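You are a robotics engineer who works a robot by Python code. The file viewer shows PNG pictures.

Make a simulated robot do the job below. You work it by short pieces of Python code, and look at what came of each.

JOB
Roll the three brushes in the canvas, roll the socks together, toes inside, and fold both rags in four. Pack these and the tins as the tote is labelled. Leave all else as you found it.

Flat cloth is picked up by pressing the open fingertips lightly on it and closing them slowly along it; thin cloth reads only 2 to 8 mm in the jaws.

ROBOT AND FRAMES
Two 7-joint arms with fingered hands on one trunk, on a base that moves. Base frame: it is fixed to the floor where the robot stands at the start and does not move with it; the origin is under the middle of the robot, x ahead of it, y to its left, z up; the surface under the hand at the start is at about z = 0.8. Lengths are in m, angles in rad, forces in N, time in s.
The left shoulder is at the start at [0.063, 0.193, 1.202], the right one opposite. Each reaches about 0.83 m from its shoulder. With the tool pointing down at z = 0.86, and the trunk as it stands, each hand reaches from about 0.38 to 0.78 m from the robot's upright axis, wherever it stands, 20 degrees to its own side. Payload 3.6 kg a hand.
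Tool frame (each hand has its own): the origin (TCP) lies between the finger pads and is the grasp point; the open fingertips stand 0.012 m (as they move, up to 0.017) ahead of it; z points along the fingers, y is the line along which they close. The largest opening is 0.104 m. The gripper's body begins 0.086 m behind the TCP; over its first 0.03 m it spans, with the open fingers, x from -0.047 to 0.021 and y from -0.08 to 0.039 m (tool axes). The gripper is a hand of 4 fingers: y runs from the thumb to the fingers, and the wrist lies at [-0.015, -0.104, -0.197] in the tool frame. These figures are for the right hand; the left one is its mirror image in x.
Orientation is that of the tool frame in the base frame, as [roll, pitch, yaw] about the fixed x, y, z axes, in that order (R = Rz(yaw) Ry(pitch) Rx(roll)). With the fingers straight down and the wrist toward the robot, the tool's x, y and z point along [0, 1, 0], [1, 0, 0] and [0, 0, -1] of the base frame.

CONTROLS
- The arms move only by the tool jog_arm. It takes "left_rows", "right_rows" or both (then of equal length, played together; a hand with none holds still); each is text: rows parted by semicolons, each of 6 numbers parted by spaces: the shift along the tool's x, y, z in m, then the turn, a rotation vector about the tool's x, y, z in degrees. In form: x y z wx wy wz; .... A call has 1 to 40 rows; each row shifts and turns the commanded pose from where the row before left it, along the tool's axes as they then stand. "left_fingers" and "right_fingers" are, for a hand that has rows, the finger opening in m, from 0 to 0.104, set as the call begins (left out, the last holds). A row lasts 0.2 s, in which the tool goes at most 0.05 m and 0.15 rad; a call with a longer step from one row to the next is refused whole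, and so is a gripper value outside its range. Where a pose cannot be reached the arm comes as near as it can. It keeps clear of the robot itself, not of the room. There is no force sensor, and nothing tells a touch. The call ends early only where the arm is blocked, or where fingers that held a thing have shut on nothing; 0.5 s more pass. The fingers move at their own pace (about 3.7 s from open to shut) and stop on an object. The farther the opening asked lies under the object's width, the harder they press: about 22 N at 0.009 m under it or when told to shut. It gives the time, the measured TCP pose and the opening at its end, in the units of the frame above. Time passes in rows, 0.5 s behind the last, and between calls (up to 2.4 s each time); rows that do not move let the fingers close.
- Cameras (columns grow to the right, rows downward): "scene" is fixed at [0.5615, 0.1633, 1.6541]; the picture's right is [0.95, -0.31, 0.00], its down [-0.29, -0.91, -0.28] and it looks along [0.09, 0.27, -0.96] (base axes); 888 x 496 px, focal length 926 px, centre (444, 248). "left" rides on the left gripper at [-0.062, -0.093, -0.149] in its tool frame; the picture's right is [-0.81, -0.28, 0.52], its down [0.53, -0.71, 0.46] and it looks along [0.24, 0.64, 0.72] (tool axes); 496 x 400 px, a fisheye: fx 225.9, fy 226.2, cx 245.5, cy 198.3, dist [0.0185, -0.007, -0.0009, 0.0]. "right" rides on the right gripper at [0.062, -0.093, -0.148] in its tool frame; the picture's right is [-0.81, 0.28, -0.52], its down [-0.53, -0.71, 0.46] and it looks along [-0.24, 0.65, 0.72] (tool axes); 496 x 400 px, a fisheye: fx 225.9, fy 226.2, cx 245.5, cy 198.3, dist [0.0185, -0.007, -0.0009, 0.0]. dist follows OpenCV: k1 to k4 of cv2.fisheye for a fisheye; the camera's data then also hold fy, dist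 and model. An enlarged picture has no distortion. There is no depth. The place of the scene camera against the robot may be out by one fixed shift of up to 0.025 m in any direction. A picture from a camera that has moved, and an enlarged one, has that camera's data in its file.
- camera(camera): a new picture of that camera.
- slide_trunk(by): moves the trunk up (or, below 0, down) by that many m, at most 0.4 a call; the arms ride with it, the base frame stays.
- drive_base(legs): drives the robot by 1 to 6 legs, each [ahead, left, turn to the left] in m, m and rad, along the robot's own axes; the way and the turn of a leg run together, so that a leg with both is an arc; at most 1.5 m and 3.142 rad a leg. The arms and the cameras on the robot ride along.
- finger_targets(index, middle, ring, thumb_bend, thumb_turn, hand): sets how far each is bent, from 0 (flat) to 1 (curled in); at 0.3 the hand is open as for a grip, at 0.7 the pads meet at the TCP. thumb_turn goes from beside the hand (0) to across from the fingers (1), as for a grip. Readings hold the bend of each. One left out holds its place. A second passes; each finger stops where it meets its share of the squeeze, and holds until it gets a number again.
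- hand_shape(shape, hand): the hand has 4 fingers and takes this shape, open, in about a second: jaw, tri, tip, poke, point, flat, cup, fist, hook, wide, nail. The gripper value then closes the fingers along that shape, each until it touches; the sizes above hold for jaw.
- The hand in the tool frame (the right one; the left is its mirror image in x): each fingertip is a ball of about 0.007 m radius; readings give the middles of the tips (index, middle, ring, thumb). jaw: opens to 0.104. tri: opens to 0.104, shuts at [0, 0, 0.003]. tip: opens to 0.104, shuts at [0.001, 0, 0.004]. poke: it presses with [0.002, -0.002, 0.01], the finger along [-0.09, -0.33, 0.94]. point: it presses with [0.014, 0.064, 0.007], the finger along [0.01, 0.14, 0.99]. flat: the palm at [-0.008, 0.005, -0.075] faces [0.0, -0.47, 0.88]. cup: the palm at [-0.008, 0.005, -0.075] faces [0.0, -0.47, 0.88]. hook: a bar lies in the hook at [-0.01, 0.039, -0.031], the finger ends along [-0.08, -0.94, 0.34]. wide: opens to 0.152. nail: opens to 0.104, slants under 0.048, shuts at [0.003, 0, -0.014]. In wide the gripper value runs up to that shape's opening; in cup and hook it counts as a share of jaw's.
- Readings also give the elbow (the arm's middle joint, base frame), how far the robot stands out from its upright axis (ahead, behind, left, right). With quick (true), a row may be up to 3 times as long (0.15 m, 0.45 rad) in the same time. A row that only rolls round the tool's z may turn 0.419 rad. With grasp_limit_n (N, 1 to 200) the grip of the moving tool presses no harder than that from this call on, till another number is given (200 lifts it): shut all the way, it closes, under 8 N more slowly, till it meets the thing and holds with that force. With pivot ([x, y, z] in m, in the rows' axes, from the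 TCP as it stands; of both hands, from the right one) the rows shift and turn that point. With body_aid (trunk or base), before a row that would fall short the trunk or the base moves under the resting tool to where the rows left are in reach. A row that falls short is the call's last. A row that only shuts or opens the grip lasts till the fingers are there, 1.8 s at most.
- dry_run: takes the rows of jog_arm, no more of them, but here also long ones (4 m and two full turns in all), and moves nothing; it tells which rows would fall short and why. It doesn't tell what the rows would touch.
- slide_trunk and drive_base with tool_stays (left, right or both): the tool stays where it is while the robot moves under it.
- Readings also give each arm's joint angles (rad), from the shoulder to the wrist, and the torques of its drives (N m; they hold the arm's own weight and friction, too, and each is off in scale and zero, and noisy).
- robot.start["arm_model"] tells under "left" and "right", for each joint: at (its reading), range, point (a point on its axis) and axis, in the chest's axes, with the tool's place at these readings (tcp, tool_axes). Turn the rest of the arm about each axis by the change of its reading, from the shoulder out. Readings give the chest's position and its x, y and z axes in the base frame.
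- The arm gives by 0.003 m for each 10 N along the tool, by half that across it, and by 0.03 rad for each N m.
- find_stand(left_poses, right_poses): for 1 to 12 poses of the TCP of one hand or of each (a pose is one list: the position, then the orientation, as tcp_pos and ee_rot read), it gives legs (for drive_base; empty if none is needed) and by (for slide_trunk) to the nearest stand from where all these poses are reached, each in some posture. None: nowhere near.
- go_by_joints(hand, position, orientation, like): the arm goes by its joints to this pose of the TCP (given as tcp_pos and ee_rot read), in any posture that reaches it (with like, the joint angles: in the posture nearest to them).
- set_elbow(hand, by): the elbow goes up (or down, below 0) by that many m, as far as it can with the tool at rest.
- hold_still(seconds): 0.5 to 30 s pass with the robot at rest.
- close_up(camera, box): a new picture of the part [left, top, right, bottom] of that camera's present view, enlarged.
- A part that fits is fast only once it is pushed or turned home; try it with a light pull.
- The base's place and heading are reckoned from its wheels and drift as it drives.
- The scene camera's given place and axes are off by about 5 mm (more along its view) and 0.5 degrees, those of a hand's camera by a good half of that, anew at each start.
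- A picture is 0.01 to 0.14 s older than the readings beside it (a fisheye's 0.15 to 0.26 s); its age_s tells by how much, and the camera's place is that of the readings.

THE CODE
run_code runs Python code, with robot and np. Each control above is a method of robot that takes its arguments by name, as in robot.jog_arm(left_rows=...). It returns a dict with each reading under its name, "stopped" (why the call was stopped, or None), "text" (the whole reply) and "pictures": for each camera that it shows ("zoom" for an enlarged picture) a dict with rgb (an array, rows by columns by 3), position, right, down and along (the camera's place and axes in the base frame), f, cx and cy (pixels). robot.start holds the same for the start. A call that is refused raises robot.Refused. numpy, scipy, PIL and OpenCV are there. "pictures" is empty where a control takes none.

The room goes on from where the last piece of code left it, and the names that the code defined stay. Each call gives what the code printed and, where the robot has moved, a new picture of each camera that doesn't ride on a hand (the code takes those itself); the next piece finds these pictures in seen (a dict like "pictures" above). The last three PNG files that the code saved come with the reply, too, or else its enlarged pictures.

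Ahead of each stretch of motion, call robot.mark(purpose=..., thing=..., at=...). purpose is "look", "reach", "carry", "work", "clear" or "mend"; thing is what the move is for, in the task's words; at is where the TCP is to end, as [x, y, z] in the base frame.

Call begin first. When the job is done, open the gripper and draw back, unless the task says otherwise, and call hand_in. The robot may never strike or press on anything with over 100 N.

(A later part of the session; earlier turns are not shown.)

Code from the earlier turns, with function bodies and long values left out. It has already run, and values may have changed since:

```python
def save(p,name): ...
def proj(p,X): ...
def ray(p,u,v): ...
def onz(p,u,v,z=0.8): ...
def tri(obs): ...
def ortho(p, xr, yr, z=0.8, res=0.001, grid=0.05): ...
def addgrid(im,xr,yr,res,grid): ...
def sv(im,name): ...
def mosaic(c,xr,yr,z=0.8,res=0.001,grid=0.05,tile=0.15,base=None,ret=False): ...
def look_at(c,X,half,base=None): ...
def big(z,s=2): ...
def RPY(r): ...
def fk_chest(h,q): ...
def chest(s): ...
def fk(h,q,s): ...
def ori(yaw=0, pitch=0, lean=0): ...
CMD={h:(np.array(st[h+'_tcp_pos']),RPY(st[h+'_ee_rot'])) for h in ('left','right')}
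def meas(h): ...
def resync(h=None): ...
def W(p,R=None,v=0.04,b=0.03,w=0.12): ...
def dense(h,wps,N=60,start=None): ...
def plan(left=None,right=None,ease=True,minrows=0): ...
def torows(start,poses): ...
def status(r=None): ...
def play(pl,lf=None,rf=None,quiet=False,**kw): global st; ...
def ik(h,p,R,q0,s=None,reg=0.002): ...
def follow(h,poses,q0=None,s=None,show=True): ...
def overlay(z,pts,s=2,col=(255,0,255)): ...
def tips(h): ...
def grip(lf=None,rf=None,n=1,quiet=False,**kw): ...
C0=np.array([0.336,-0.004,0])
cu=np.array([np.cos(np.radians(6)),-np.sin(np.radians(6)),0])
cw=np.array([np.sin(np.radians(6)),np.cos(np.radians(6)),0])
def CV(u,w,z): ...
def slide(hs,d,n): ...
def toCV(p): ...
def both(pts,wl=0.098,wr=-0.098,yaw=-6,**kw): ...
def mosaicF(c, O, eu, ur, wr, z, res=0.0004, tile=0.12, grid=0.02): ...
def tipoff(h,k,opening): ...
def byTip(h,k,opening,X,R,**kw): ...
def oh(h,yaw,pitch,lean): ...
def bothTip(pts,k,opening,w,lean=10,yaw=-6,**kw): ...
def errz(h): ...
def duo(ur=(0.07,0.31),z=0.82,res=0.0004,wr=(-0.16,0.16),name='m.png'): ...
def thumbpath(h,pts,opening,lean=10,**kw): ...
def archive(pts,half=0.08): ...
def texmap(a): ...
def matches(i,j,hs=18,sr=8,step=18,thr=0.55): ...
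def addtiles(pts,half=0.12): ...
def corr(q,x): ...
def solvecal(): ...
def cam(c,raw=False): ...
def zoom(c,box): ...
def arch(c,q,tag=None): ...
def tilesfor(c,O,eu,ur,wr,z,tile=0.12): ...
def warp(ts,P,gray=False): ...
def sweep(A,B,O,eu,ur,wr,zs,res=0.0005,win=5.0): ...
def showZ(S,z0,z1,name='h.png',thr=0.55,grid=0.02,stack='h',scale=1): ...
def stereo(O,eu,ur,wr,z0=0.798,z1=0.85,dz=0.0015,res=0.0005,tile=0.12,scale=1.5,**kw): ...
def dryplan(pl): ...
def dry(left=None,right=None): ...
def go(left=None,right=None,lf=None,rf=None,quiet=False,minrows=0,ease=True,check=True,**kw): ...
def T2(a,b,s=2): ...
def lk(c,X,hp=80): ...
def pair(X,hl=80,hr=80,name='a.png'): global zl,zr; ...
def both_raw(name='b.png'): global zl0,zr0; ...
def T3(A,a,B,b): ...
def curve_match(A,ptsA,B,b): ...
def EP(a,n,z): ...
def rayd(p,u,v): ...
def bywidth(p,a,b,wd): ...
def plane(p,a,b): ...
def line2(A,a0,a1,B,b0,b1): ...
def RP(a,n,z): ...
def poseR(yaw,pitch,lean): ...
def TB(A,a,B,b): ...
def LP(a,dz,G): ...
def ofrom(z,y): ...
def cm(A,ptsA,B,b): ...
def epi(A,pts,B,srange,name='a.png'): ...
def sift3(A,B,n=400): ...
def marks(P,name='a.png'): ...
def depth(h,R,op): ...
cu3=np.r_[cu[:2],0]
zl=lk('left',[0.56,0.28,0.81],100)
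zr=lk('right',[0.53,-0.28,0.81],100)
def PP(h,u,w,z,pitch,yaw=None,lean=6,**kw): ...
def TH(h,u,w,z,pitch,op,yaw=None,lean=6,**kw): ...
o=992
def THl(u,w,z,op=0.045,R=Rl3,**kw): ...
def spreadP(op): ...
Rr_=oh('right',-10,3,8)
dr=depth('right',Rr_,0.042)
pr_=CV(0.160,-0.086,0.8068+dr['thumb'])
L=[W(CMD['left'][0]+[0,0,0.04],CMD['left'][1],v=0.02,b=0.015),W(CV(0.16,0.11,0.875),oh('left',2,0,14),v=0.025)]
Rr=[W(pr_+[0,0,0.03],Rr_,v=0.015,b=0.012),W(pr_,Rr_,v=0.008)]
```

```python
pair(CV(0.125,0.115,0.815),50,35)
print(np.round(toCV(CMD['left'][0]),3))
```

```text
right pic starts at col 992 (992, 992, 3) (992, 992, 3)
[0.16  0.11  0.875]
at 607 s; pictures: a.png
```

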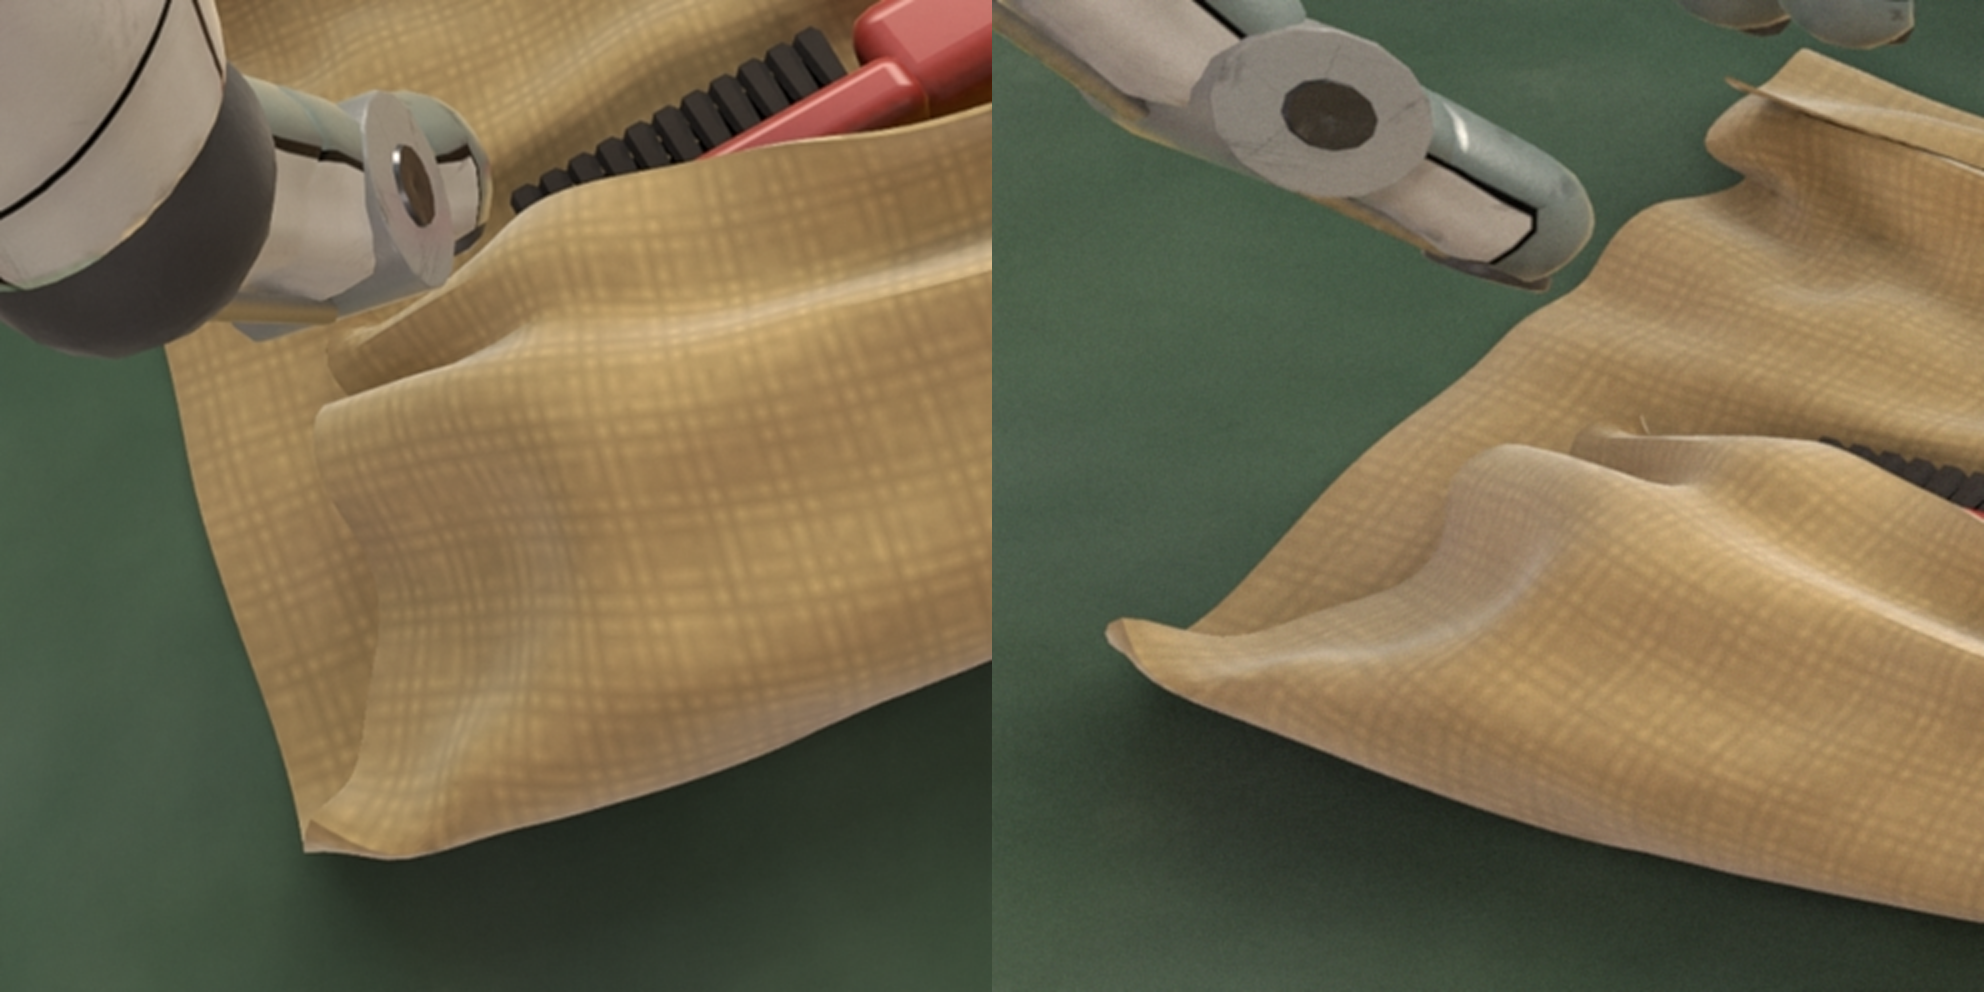

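```python
print(T3(zl,(322,408),zr,(1510-o,445)),T3(zl,(335,340),zr,(1600-o,430)))
Rl_=oh('left',0,2,5); dl=depth('left',Rl_,0.034); print(dl)
pl_=CV(0.131,0.1245,0.8108+dl['thumb'])
robot.mark(purpose='reach',thing='canvas flap',at=list(pl_))
go(left=[W(pl_+[0,0,0.025],Rl_,v=0.015,b=0.01),W(pl_,Rl_,v=0.008)],lf=0.034)
print([np.round(toCV(t),4) for t in tips('left')])
pair(CV(0.125,0.115,0.815),60,35,name='b.png')
robot.mark(purpose='work',thing='canvas flap',at=list(CV(0.118,0.128,0.845)))
grip(lf=0.0,n=2,grasp_limit_n=15)
try: go(left=[W(CV(0.120,0.128,0.845),Rl_,v=0.008)])
except RuntimeError as e: print(e)
pair(CV(0.13,0.03,0.825),100,80)
```

```text
(array([0.1311, 0.1332, 0.8145]), array([0.0003, 0.0003])) (array([0.1405, 0.1316, 0.8092]), array([0.0001, 0.0001]))
{'index': 0.0026, 'middle': 0.0041, 'ring': 0.0016, 'thumb': 0.0038}
left: p=[0.4789 0.1059 0.814 ] err=[-0.4 -0.2 -0.6]mm 0.3deg open=0.0353 q=[ 1.44  0.81 -1.57  2.02  0.35 -1.17  1.51]
right: p=[ 0.4648 -0.1165  0.8684] err=[-0.2 -0.4  0.4]mm 0.3deg open=0.0011 q=[ 1.71  0.92 -1.72  2.16  0.58 -1.13  1.68]
t 608.7 stopped None chest [0.0441, 0.0, 1.2116] base [-0.0002, 0.001, 0.001]
[array([0.1555, 0.1215, 0.8106]), array([0.1537, 0.1372, 0.8101]), array([0.1514, 0.1547, 0.8122]), array([0.1057, 0.121 , 0.8102])]
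right pic starts at col 992 (992, 992, 3) (992, 992, 3)
left: p=[0.4788 0.1059 0.8145] err=[-0.5 -0.2 -0.1]mm 0.3deg open=0.0 q=[ 1.44  0.81 -1.57  2.02  0.35 -1.17  1.51]
right: p=[ 0.4648 -0.1165  0.8684] err=[-0.2 -0.4  0.4]mm 0.3deg open=0.0011 q=[ 1.71  0.92 -1.72  2.16  0.58 -1.13  1.68]
t 611.4 stopped None chest [0.0441, -0.0001, 1.2116] base [-0.0002, 0.001, 0.001]
left: p=[0.4682 0.1109 0.8445] err=[-0.5  0.1 -0.5]mm 0.3deg open=0.0 q=[ 1.47  0.86 -1.54  2.13  0.4  -1.24  1.49]
right: p=[ 0.4649 -0.1165  0.8684] err=[-0.1 -0.4  0.4]mm 0.3deg open=0.0011 q=[ 1.71  0.92 -1.72  2.16  0.58 -1.13  1.68]
t 613.0 stopped None chest [0.0442, 0.0, 1.2116] base [-0.0002, 0.001, 0.001]
right pic starts at col 992 (992, 992, 3) (992, 992, 3)
at 613 s; pictures: scene, b.png, a.png
```

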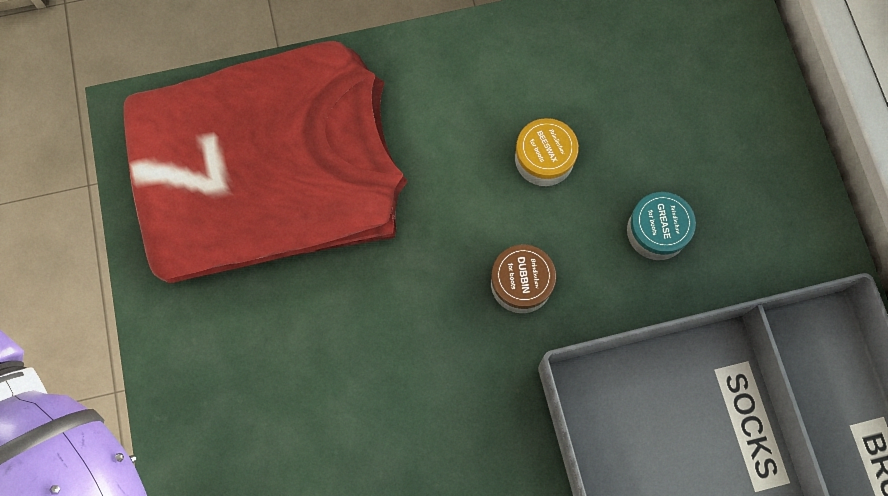

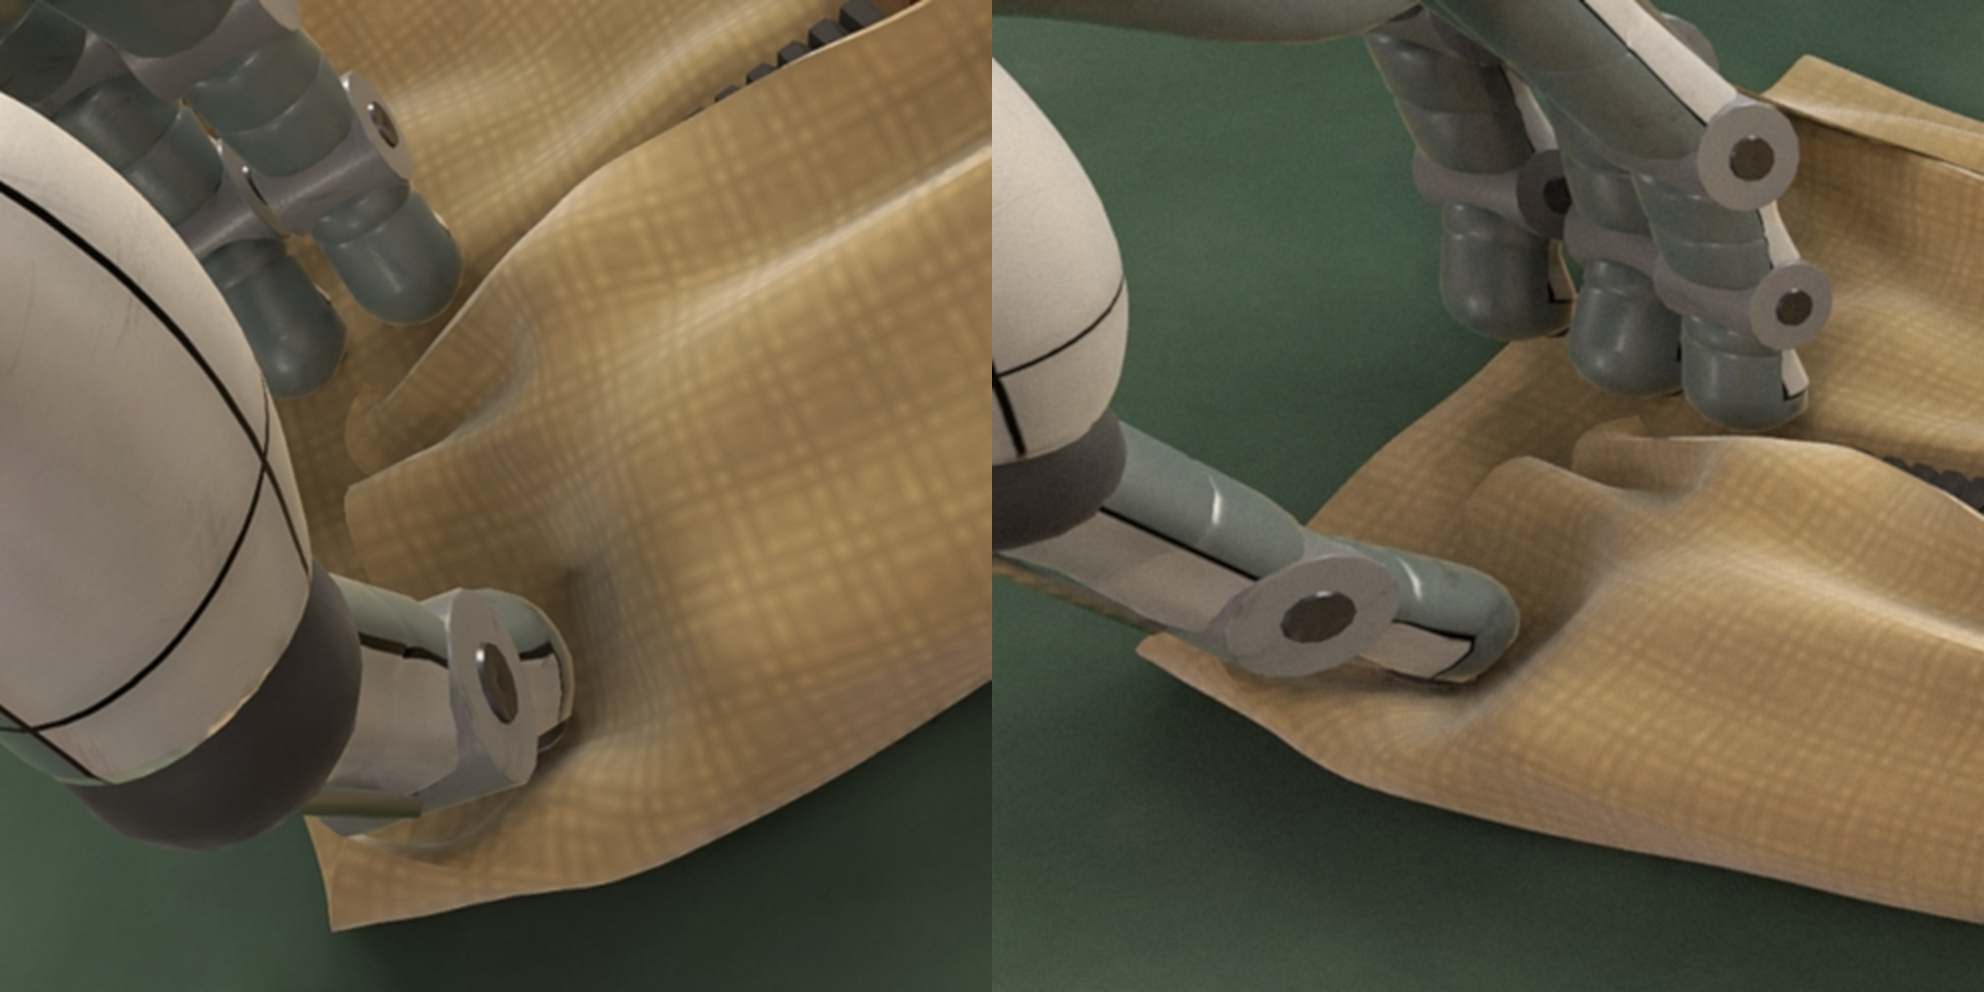

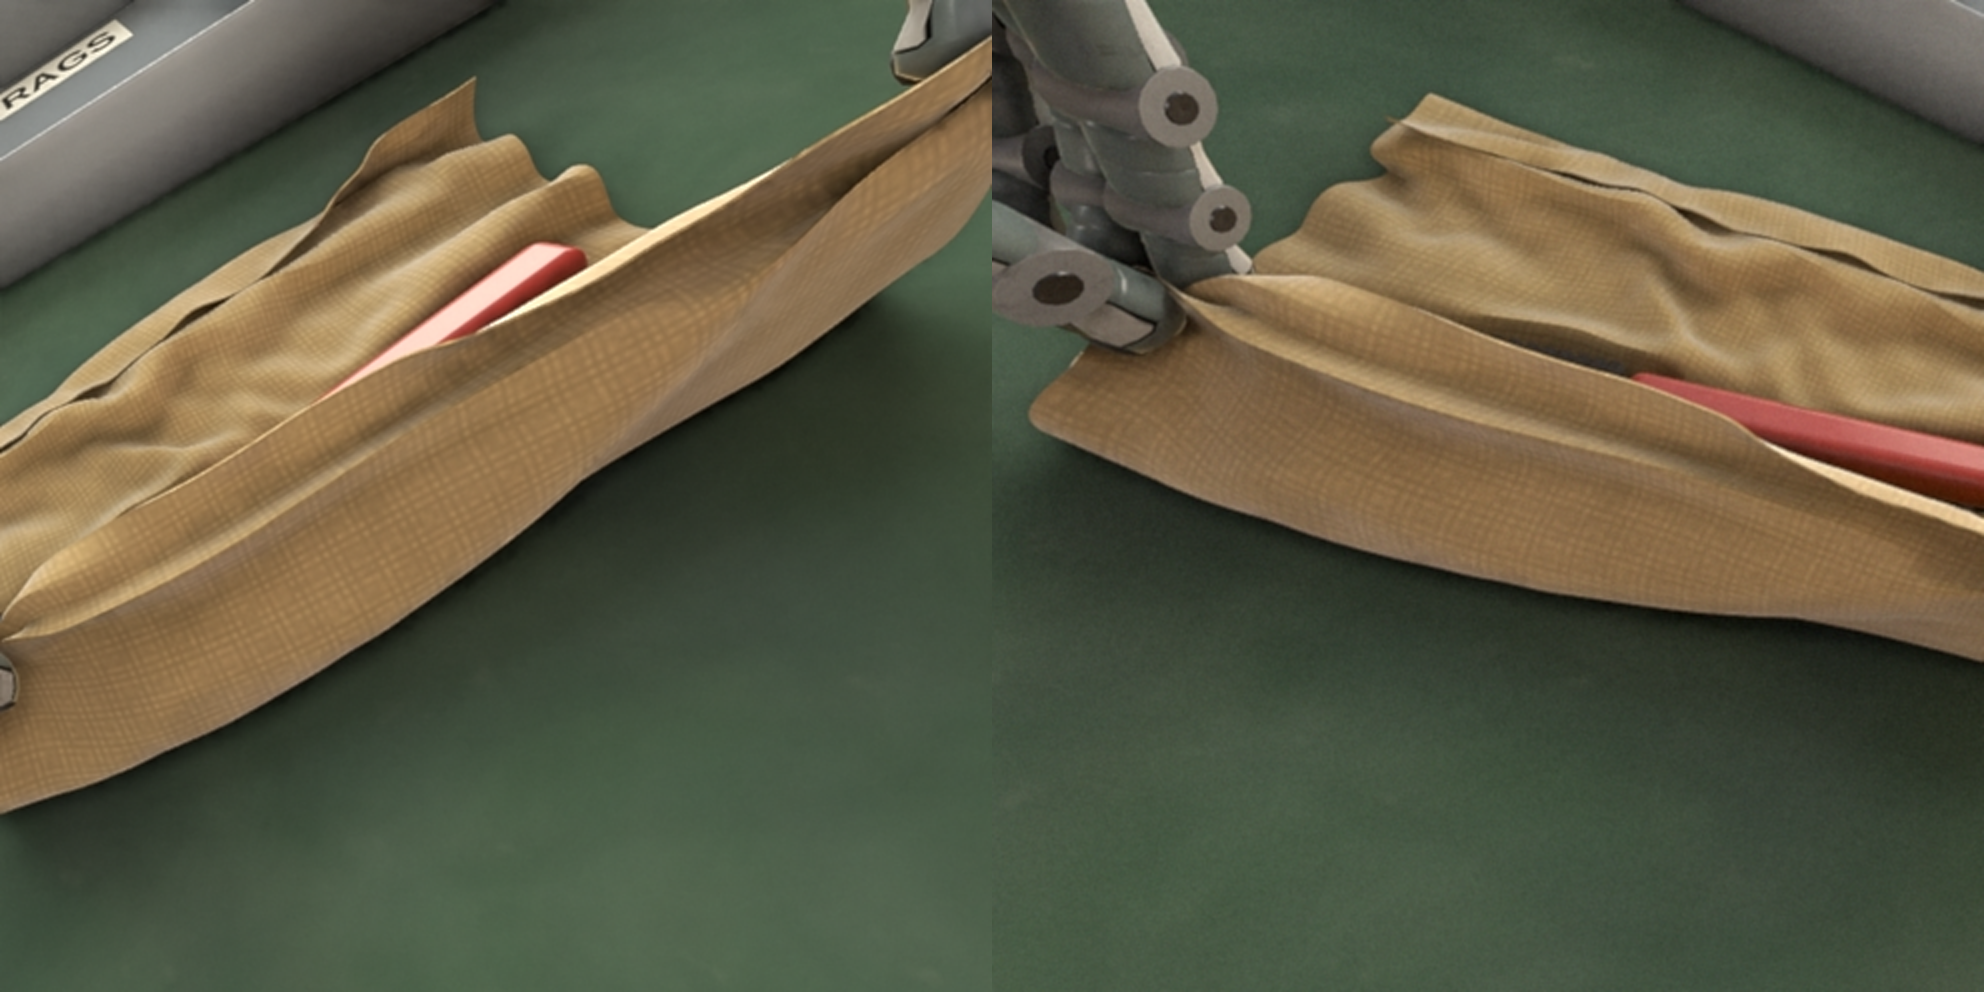

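```python
status()
import inspect
both_raw()
```

```text
left: p=[0.4682 0.1109 0.8445] err=[-0.5  0.1 -0.5]mm 0.3deg open=0.0 q=[ 1.47  0.86 -1.54  2.13  0.4  -1.24  1.49]
right: p=[ 0.4649 -0.1165  0.8684] err=[-0.1 -0.4  0.4]mm 0.3deg open=0.0011 q=[ 1.71  0.92 -1.72  2.16  0.58 -1.13  1.68]
t 613.0 stopped None chest [0.0442, 0.0, 1.2116] base [-0.0002, 0.001, 0.001]
at 613 s; pictures: b.png
```

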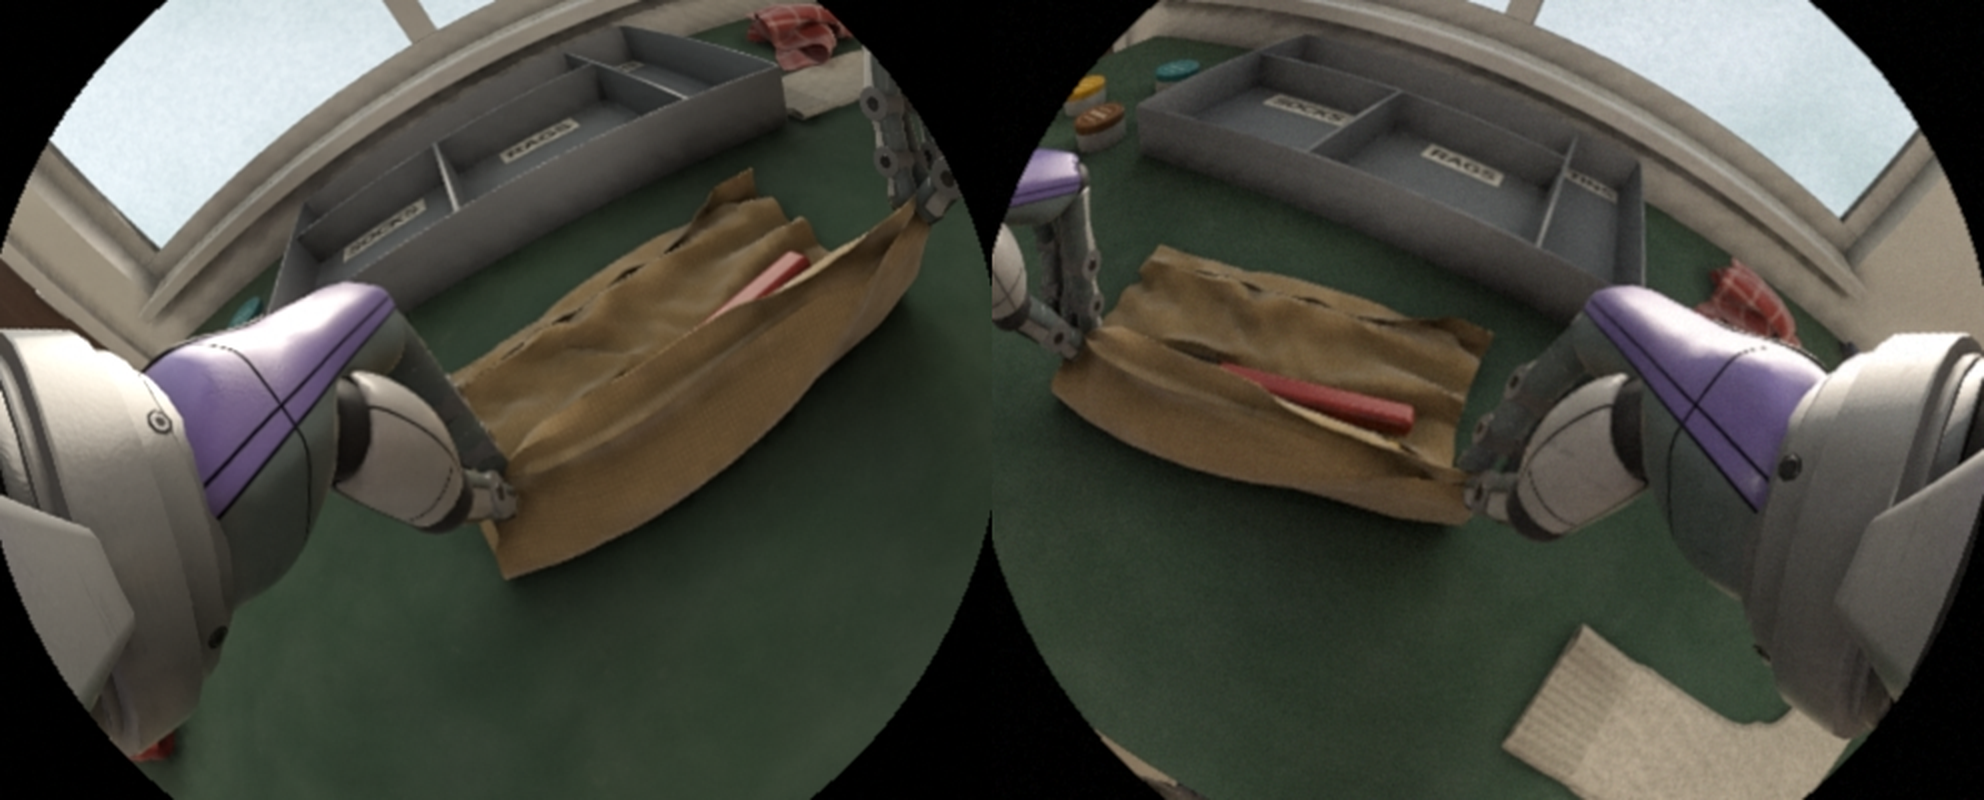

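```python
L=[W(CV(0.075,0.129,0.850),oh('left',0,-12,5),v=0.02),W(CV(0.030,0.130,0.832),oh('left',0,-22,5),v=0.02),W(CV(0.010,0.130,0.824),oh('left',0,-25,5),v=0.015)]
Rr=[W(CV(0.090,-0.099,0.862),oh('right',-6,-15,10),v=0.025),W(CV(0.035,-0.101,0.838),oh('right',-6,-25,8),v=0.025),W(CV(0.008,-0.102,0.826),oh('right',-6,-28,8),v=0.02)]
print(dry(L,Rr))
print(depth('left',oh('left',0,-25,5),0.0),depth('right',oh('right',-6,-28,8),0.0))
```

```text
True
{'index': 0.0063, 'middle': 0.0076, 'ring': 0.0054, 'thumb': -0.0005} {'index': 0.0063, 'middle': 0.0084, 'ring': 0.007, 'thumb': -0.0009}
at 613 s; pictures: scene
```

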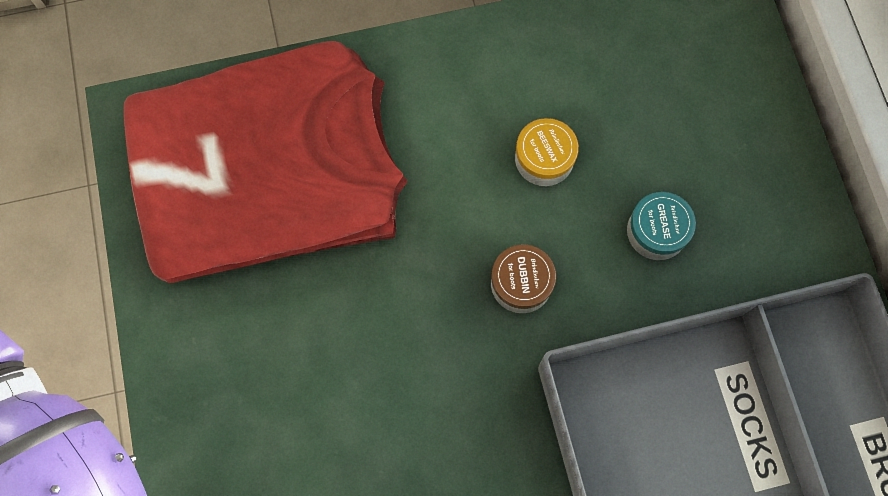

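```python
robot.mark(purpose='work',thing='canvas',at=list(CV(0.008,-0.102,0.826)))
try:
    go(left=L,right=Rr)
except RuntimeError as e: print(e)
both_raw()
duo(ur=(-0.02,0.28),z=0.812)
```

```text
left: p=[0.3589 0.1243 0.8233] err=[-0.6  0.1 -0.7]mm 0.4deg open=0.0 q=[ 1.48  0.92 -1.55  2.19  0.88 -1.32  1.39]
right: p=[ 0.3326 -0.1071  0.8258] err=[-0.7 -0.8 -0.2]mm 0.2deg open=0.0008 q=[ 1.65  0.91 -1.78  2.26  0.91 -1.23  1.66]
t 614.9 stopped None chest [0.0444, -0.0001, 1.2108] base [-0.0002, 0.001, 0.001]
at 615 s; pictures: scene, b.png, m.png
```

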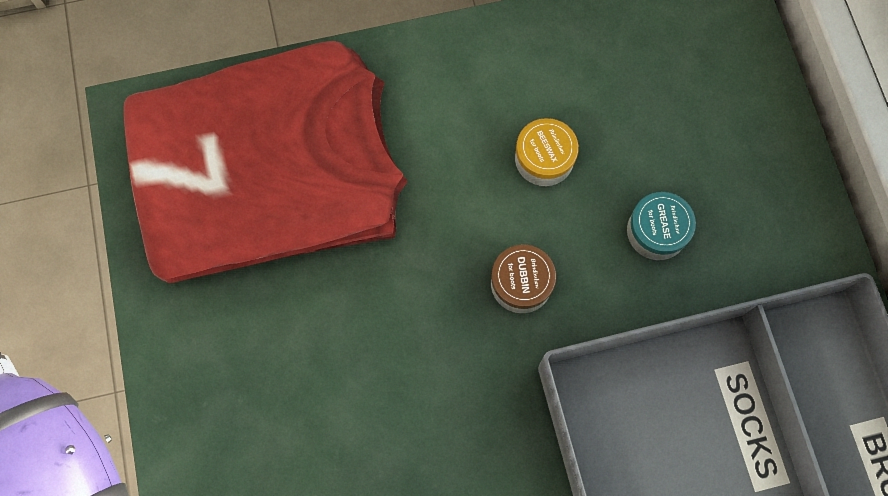

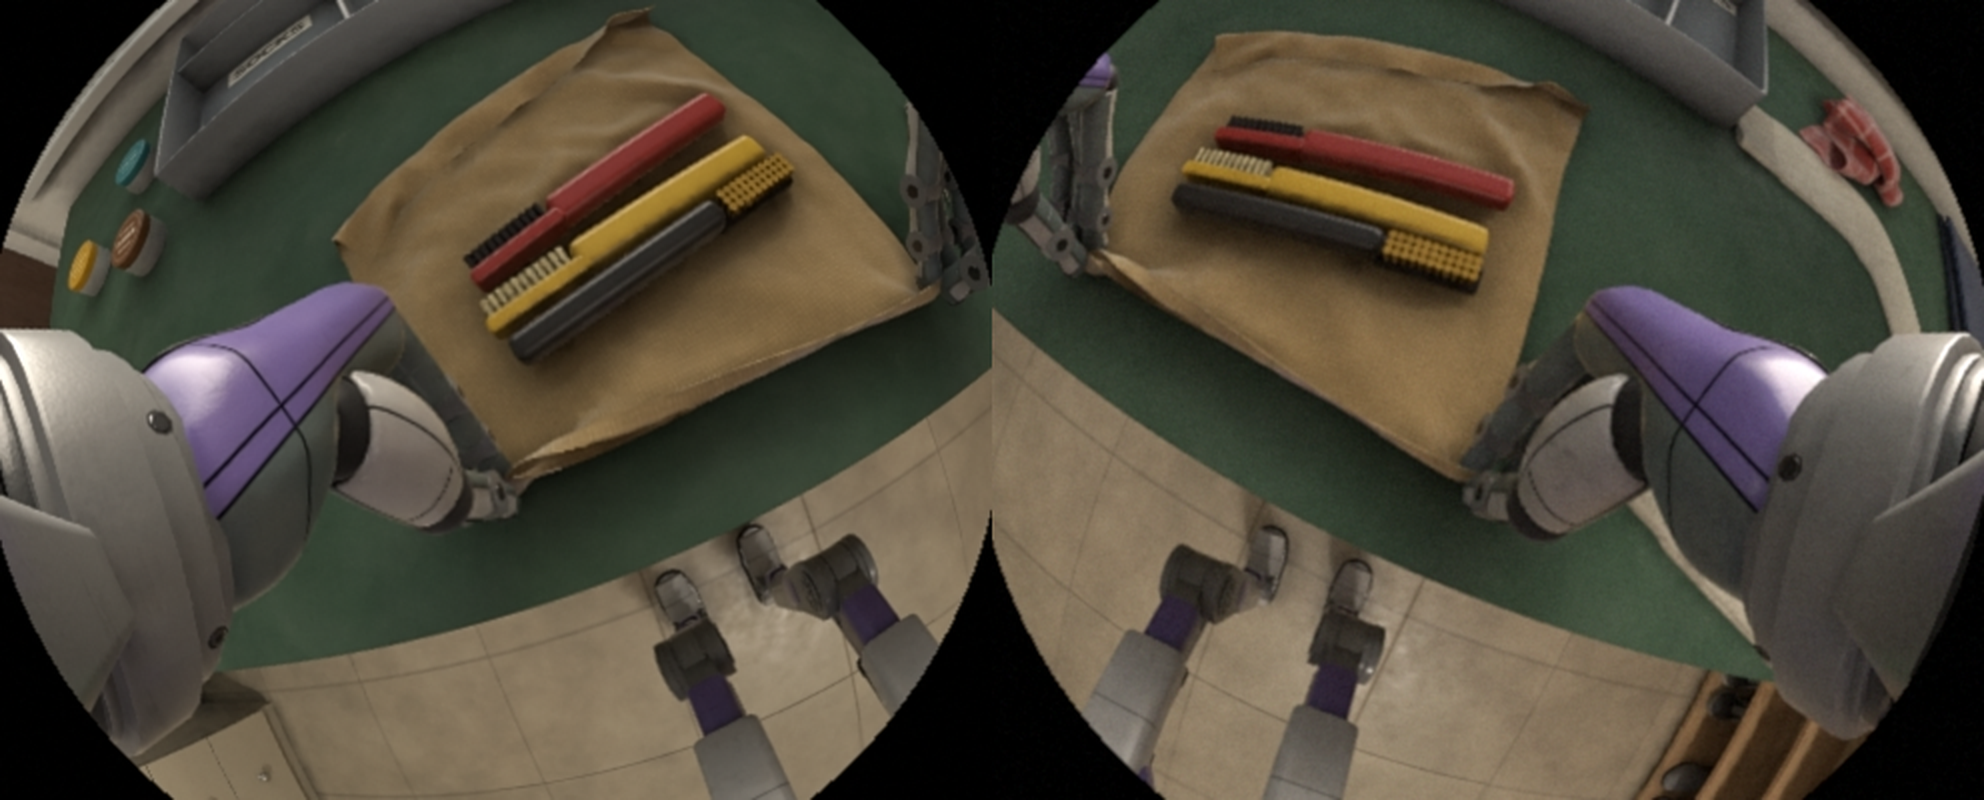

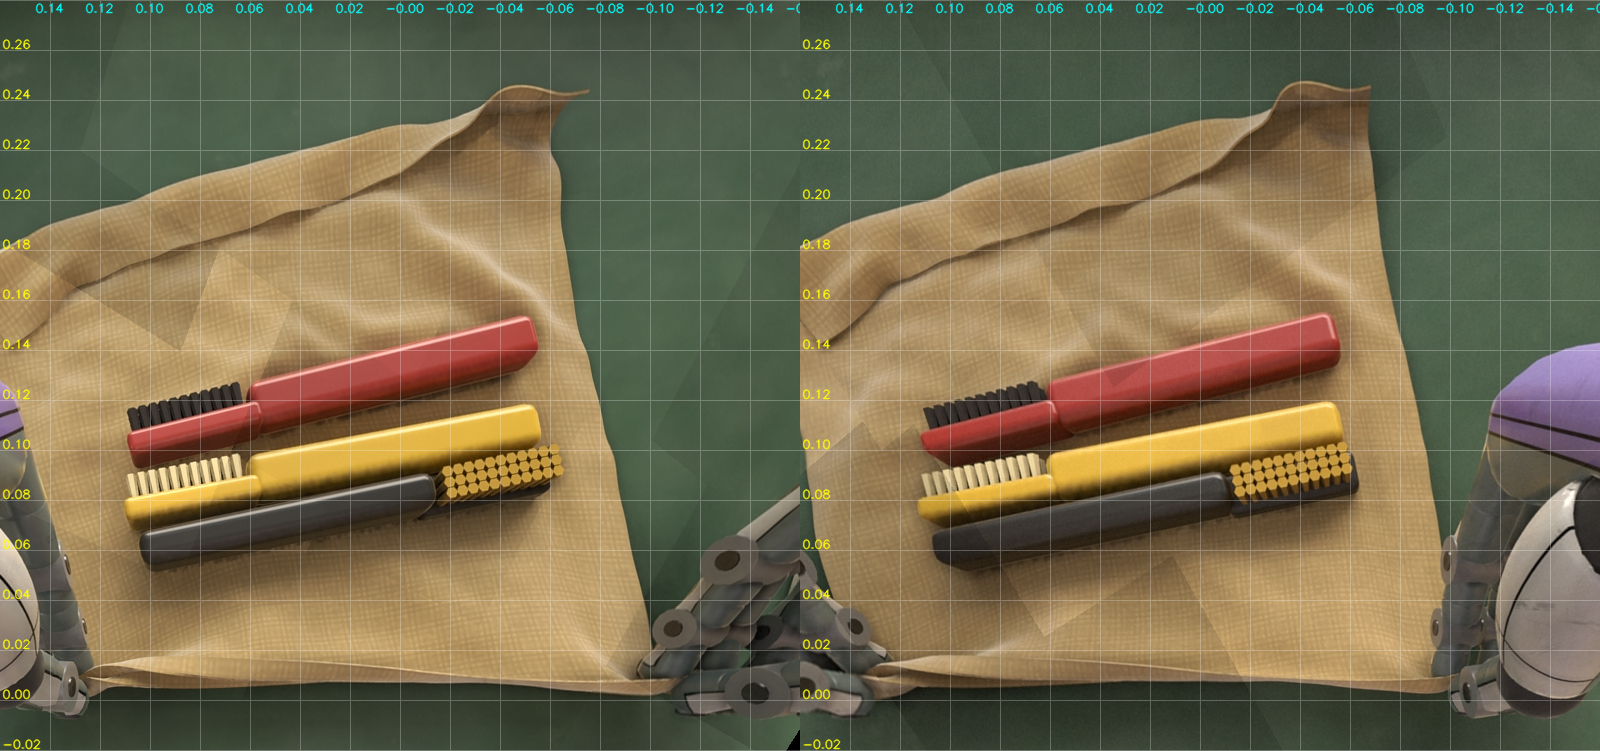

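```python
C0_old,cu_old=C0.copy(),np.array(cu).copy()
print(C0,cu,cw,cu3)
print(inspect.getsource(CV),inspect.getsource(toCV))
pair(CV(0.01,0.03,0.82),110,110)
```

```text
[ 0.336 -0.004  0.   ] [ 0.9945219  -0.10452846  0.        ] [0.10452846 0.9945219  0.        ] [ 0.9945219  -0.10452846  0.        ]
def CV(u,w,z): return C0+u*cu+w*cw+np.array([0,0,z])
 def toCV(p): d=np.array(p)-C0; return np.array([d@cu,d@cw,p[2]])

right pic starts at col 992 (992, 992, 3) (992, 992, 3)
at 615 s; pictures: a.png
```

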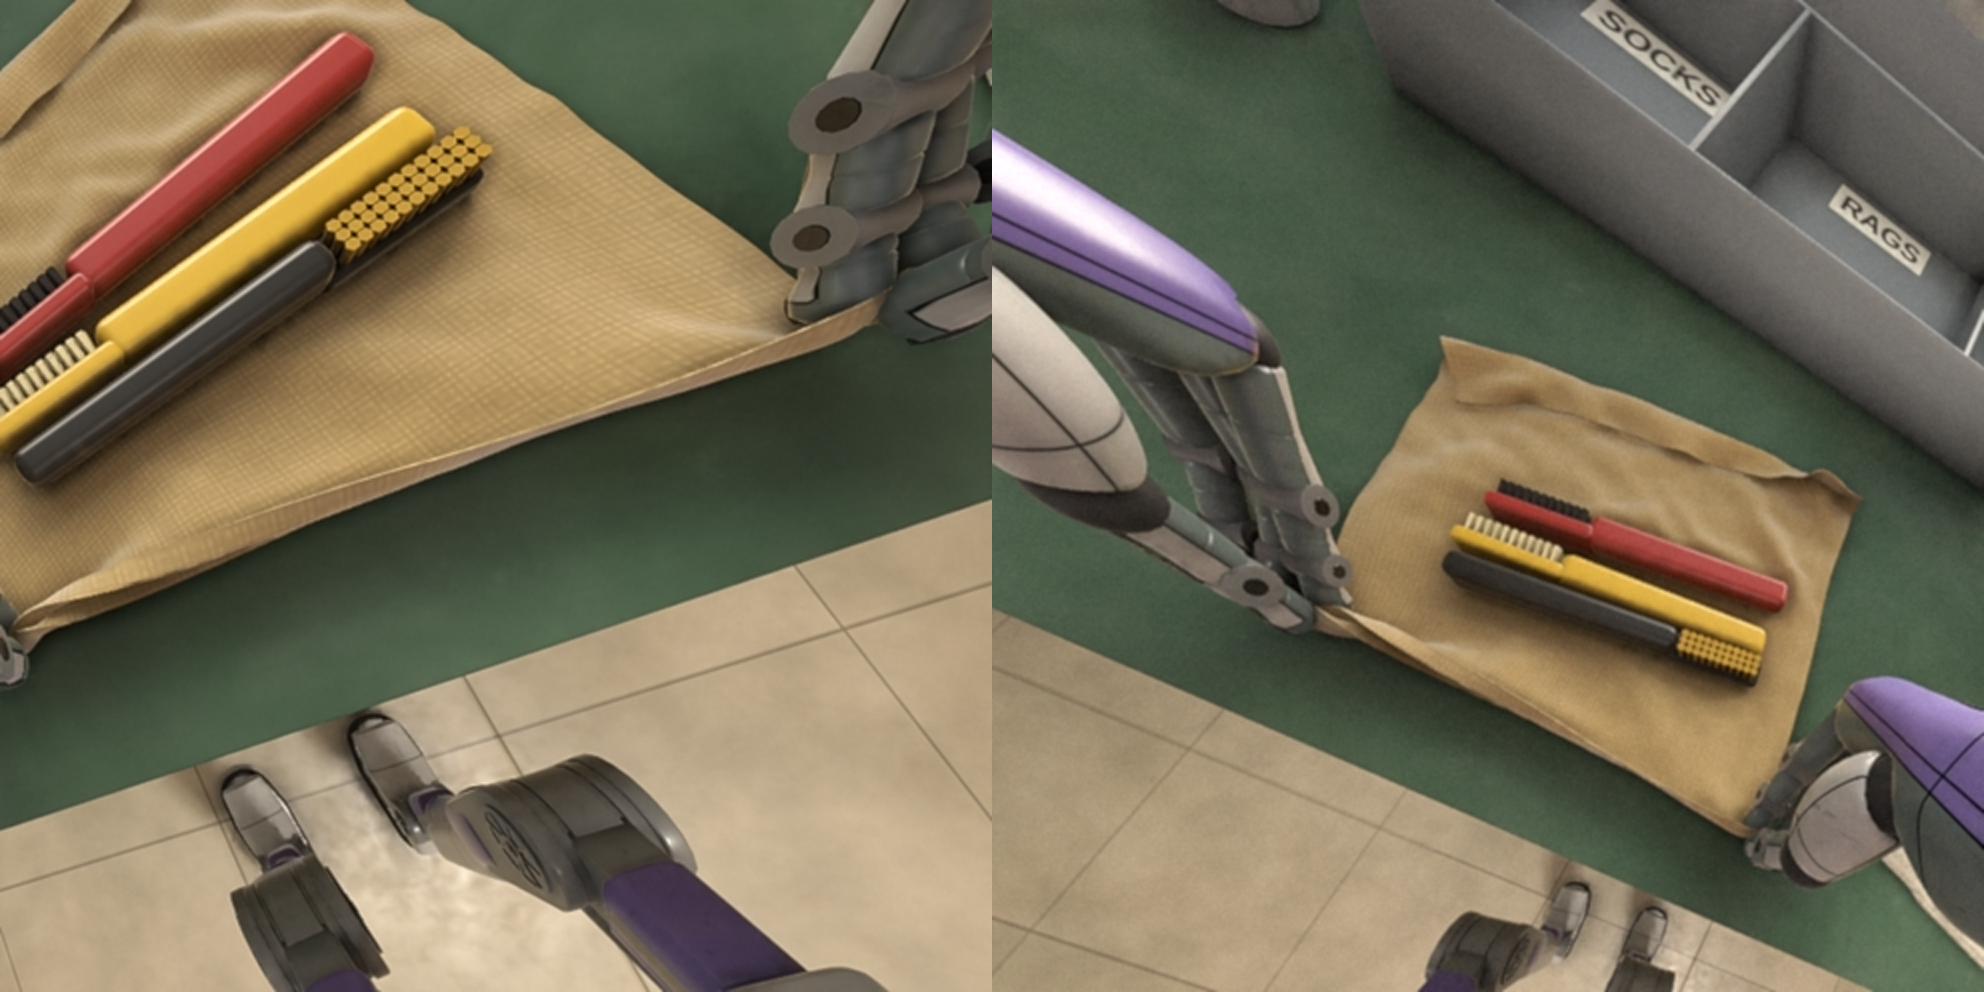

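```python
a=np.radians(5.0)
cu=np.array([np.cos(a),np.sin(a),0]); cw=np.array([-np.sin(a),np.cos(a),0]); cu3=cu.copy()
for h in ('left','right'):
    print(h,np.round(toCV(CMD[h][0]),4),[np.round(toCV(t),4) for t in tips(h)])
duo(ur=(-0.04,0.27),z=0.812,wr=(-0.17,0.17))
```

```text
left [0.0346 0.1257 0.824 ] [array([0.0375, 0.1237, 0.8158]), array([0.0325, 0.1373, 0.8187]), array([0.0349, 0.1534, 0.821 ]), array([0.0257, 0.1273, 0.8231])]
right [-0.0116 -0.1017  0.826 ] [array([-0.0084, -0.0966,  0.8201]), array([-0.013 , -0.1129,  0.8201]), array([-0.0185, -0.1291,  0.8217]), array([-0.0173, -0.1017,  0.8274])]
at 615 s; pictures: m.png
```

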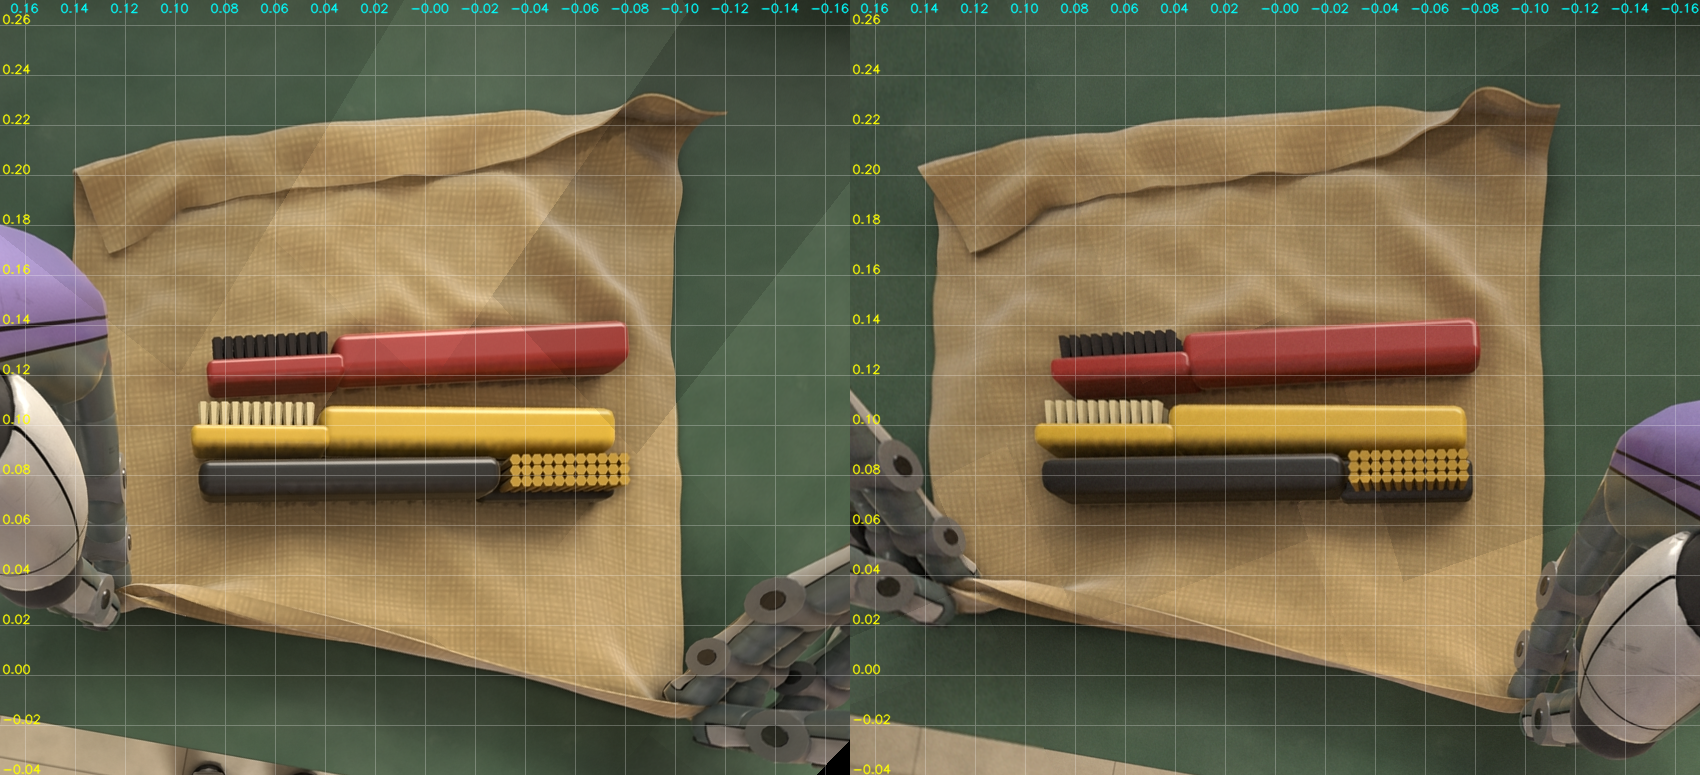

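```python
L=[W(CV(0.050,0.125,0.840),oh('left',1,-22,5),v=0.012),W(CV(0.072,0.125,0.848),oh('left',2,-22,5),v=0.012),W(CV(0.090,0.125,0.843),oh('left',3,-26,5),v=0.012),W(CV(0.100,0.125,0.832),oh('left',3,-30,5),v=0.01)]
Rr=[W(CV(0.018,-0.102,0.858),oh('right',-3,-24,8),v=0.025),W(CV(0.070,-0.103,0.880),oh('right',1,-22,8),v=0.025),W(CV(0.114,-0.103,0.862),oh('right',4,-26,8),v=0.025),W(CV(0.137,-0.103,0.831),oh('right',6,-30,8),v=0.02)]
robot.mark(purpose='work',thing='canvas',at=list(CV(0.137,-0.103,0.831)))
try:
    go(left=L,right=Rr)
except RuntimeError as e: print(e)
pair(CV(0.11,0.01,0.82),100,100)
duo(ur=(0.02,0.27),z=0.82,wr=(-0.17,0.17))
```

```text
left: p=[0.4249 0.1293 0.8314] err=[ 0.2  0.1 -0.6]mm 0.1deg open=0.0 q=[ 1.57  0.82 -1.5   1.9   1.12 -1.31  1.21]
right: p=[ 0.4813 -0.095   0.8306] err=[-0.2 -0.3 -0.4]mm 0.3deg open=0.0019 q=[ 1.76  0.64 -1.7   1.6   1.32 -1.14  0.99]
t 617.2 stopped None chest [0.0443, -0.0, 1.2112] base [-0.0002, 0.001, 0.001]
right pic starts at col 992 (992, 992, 3) (992, 992, 3)
at 617 s; pictures: scene, a.png, m.png
```

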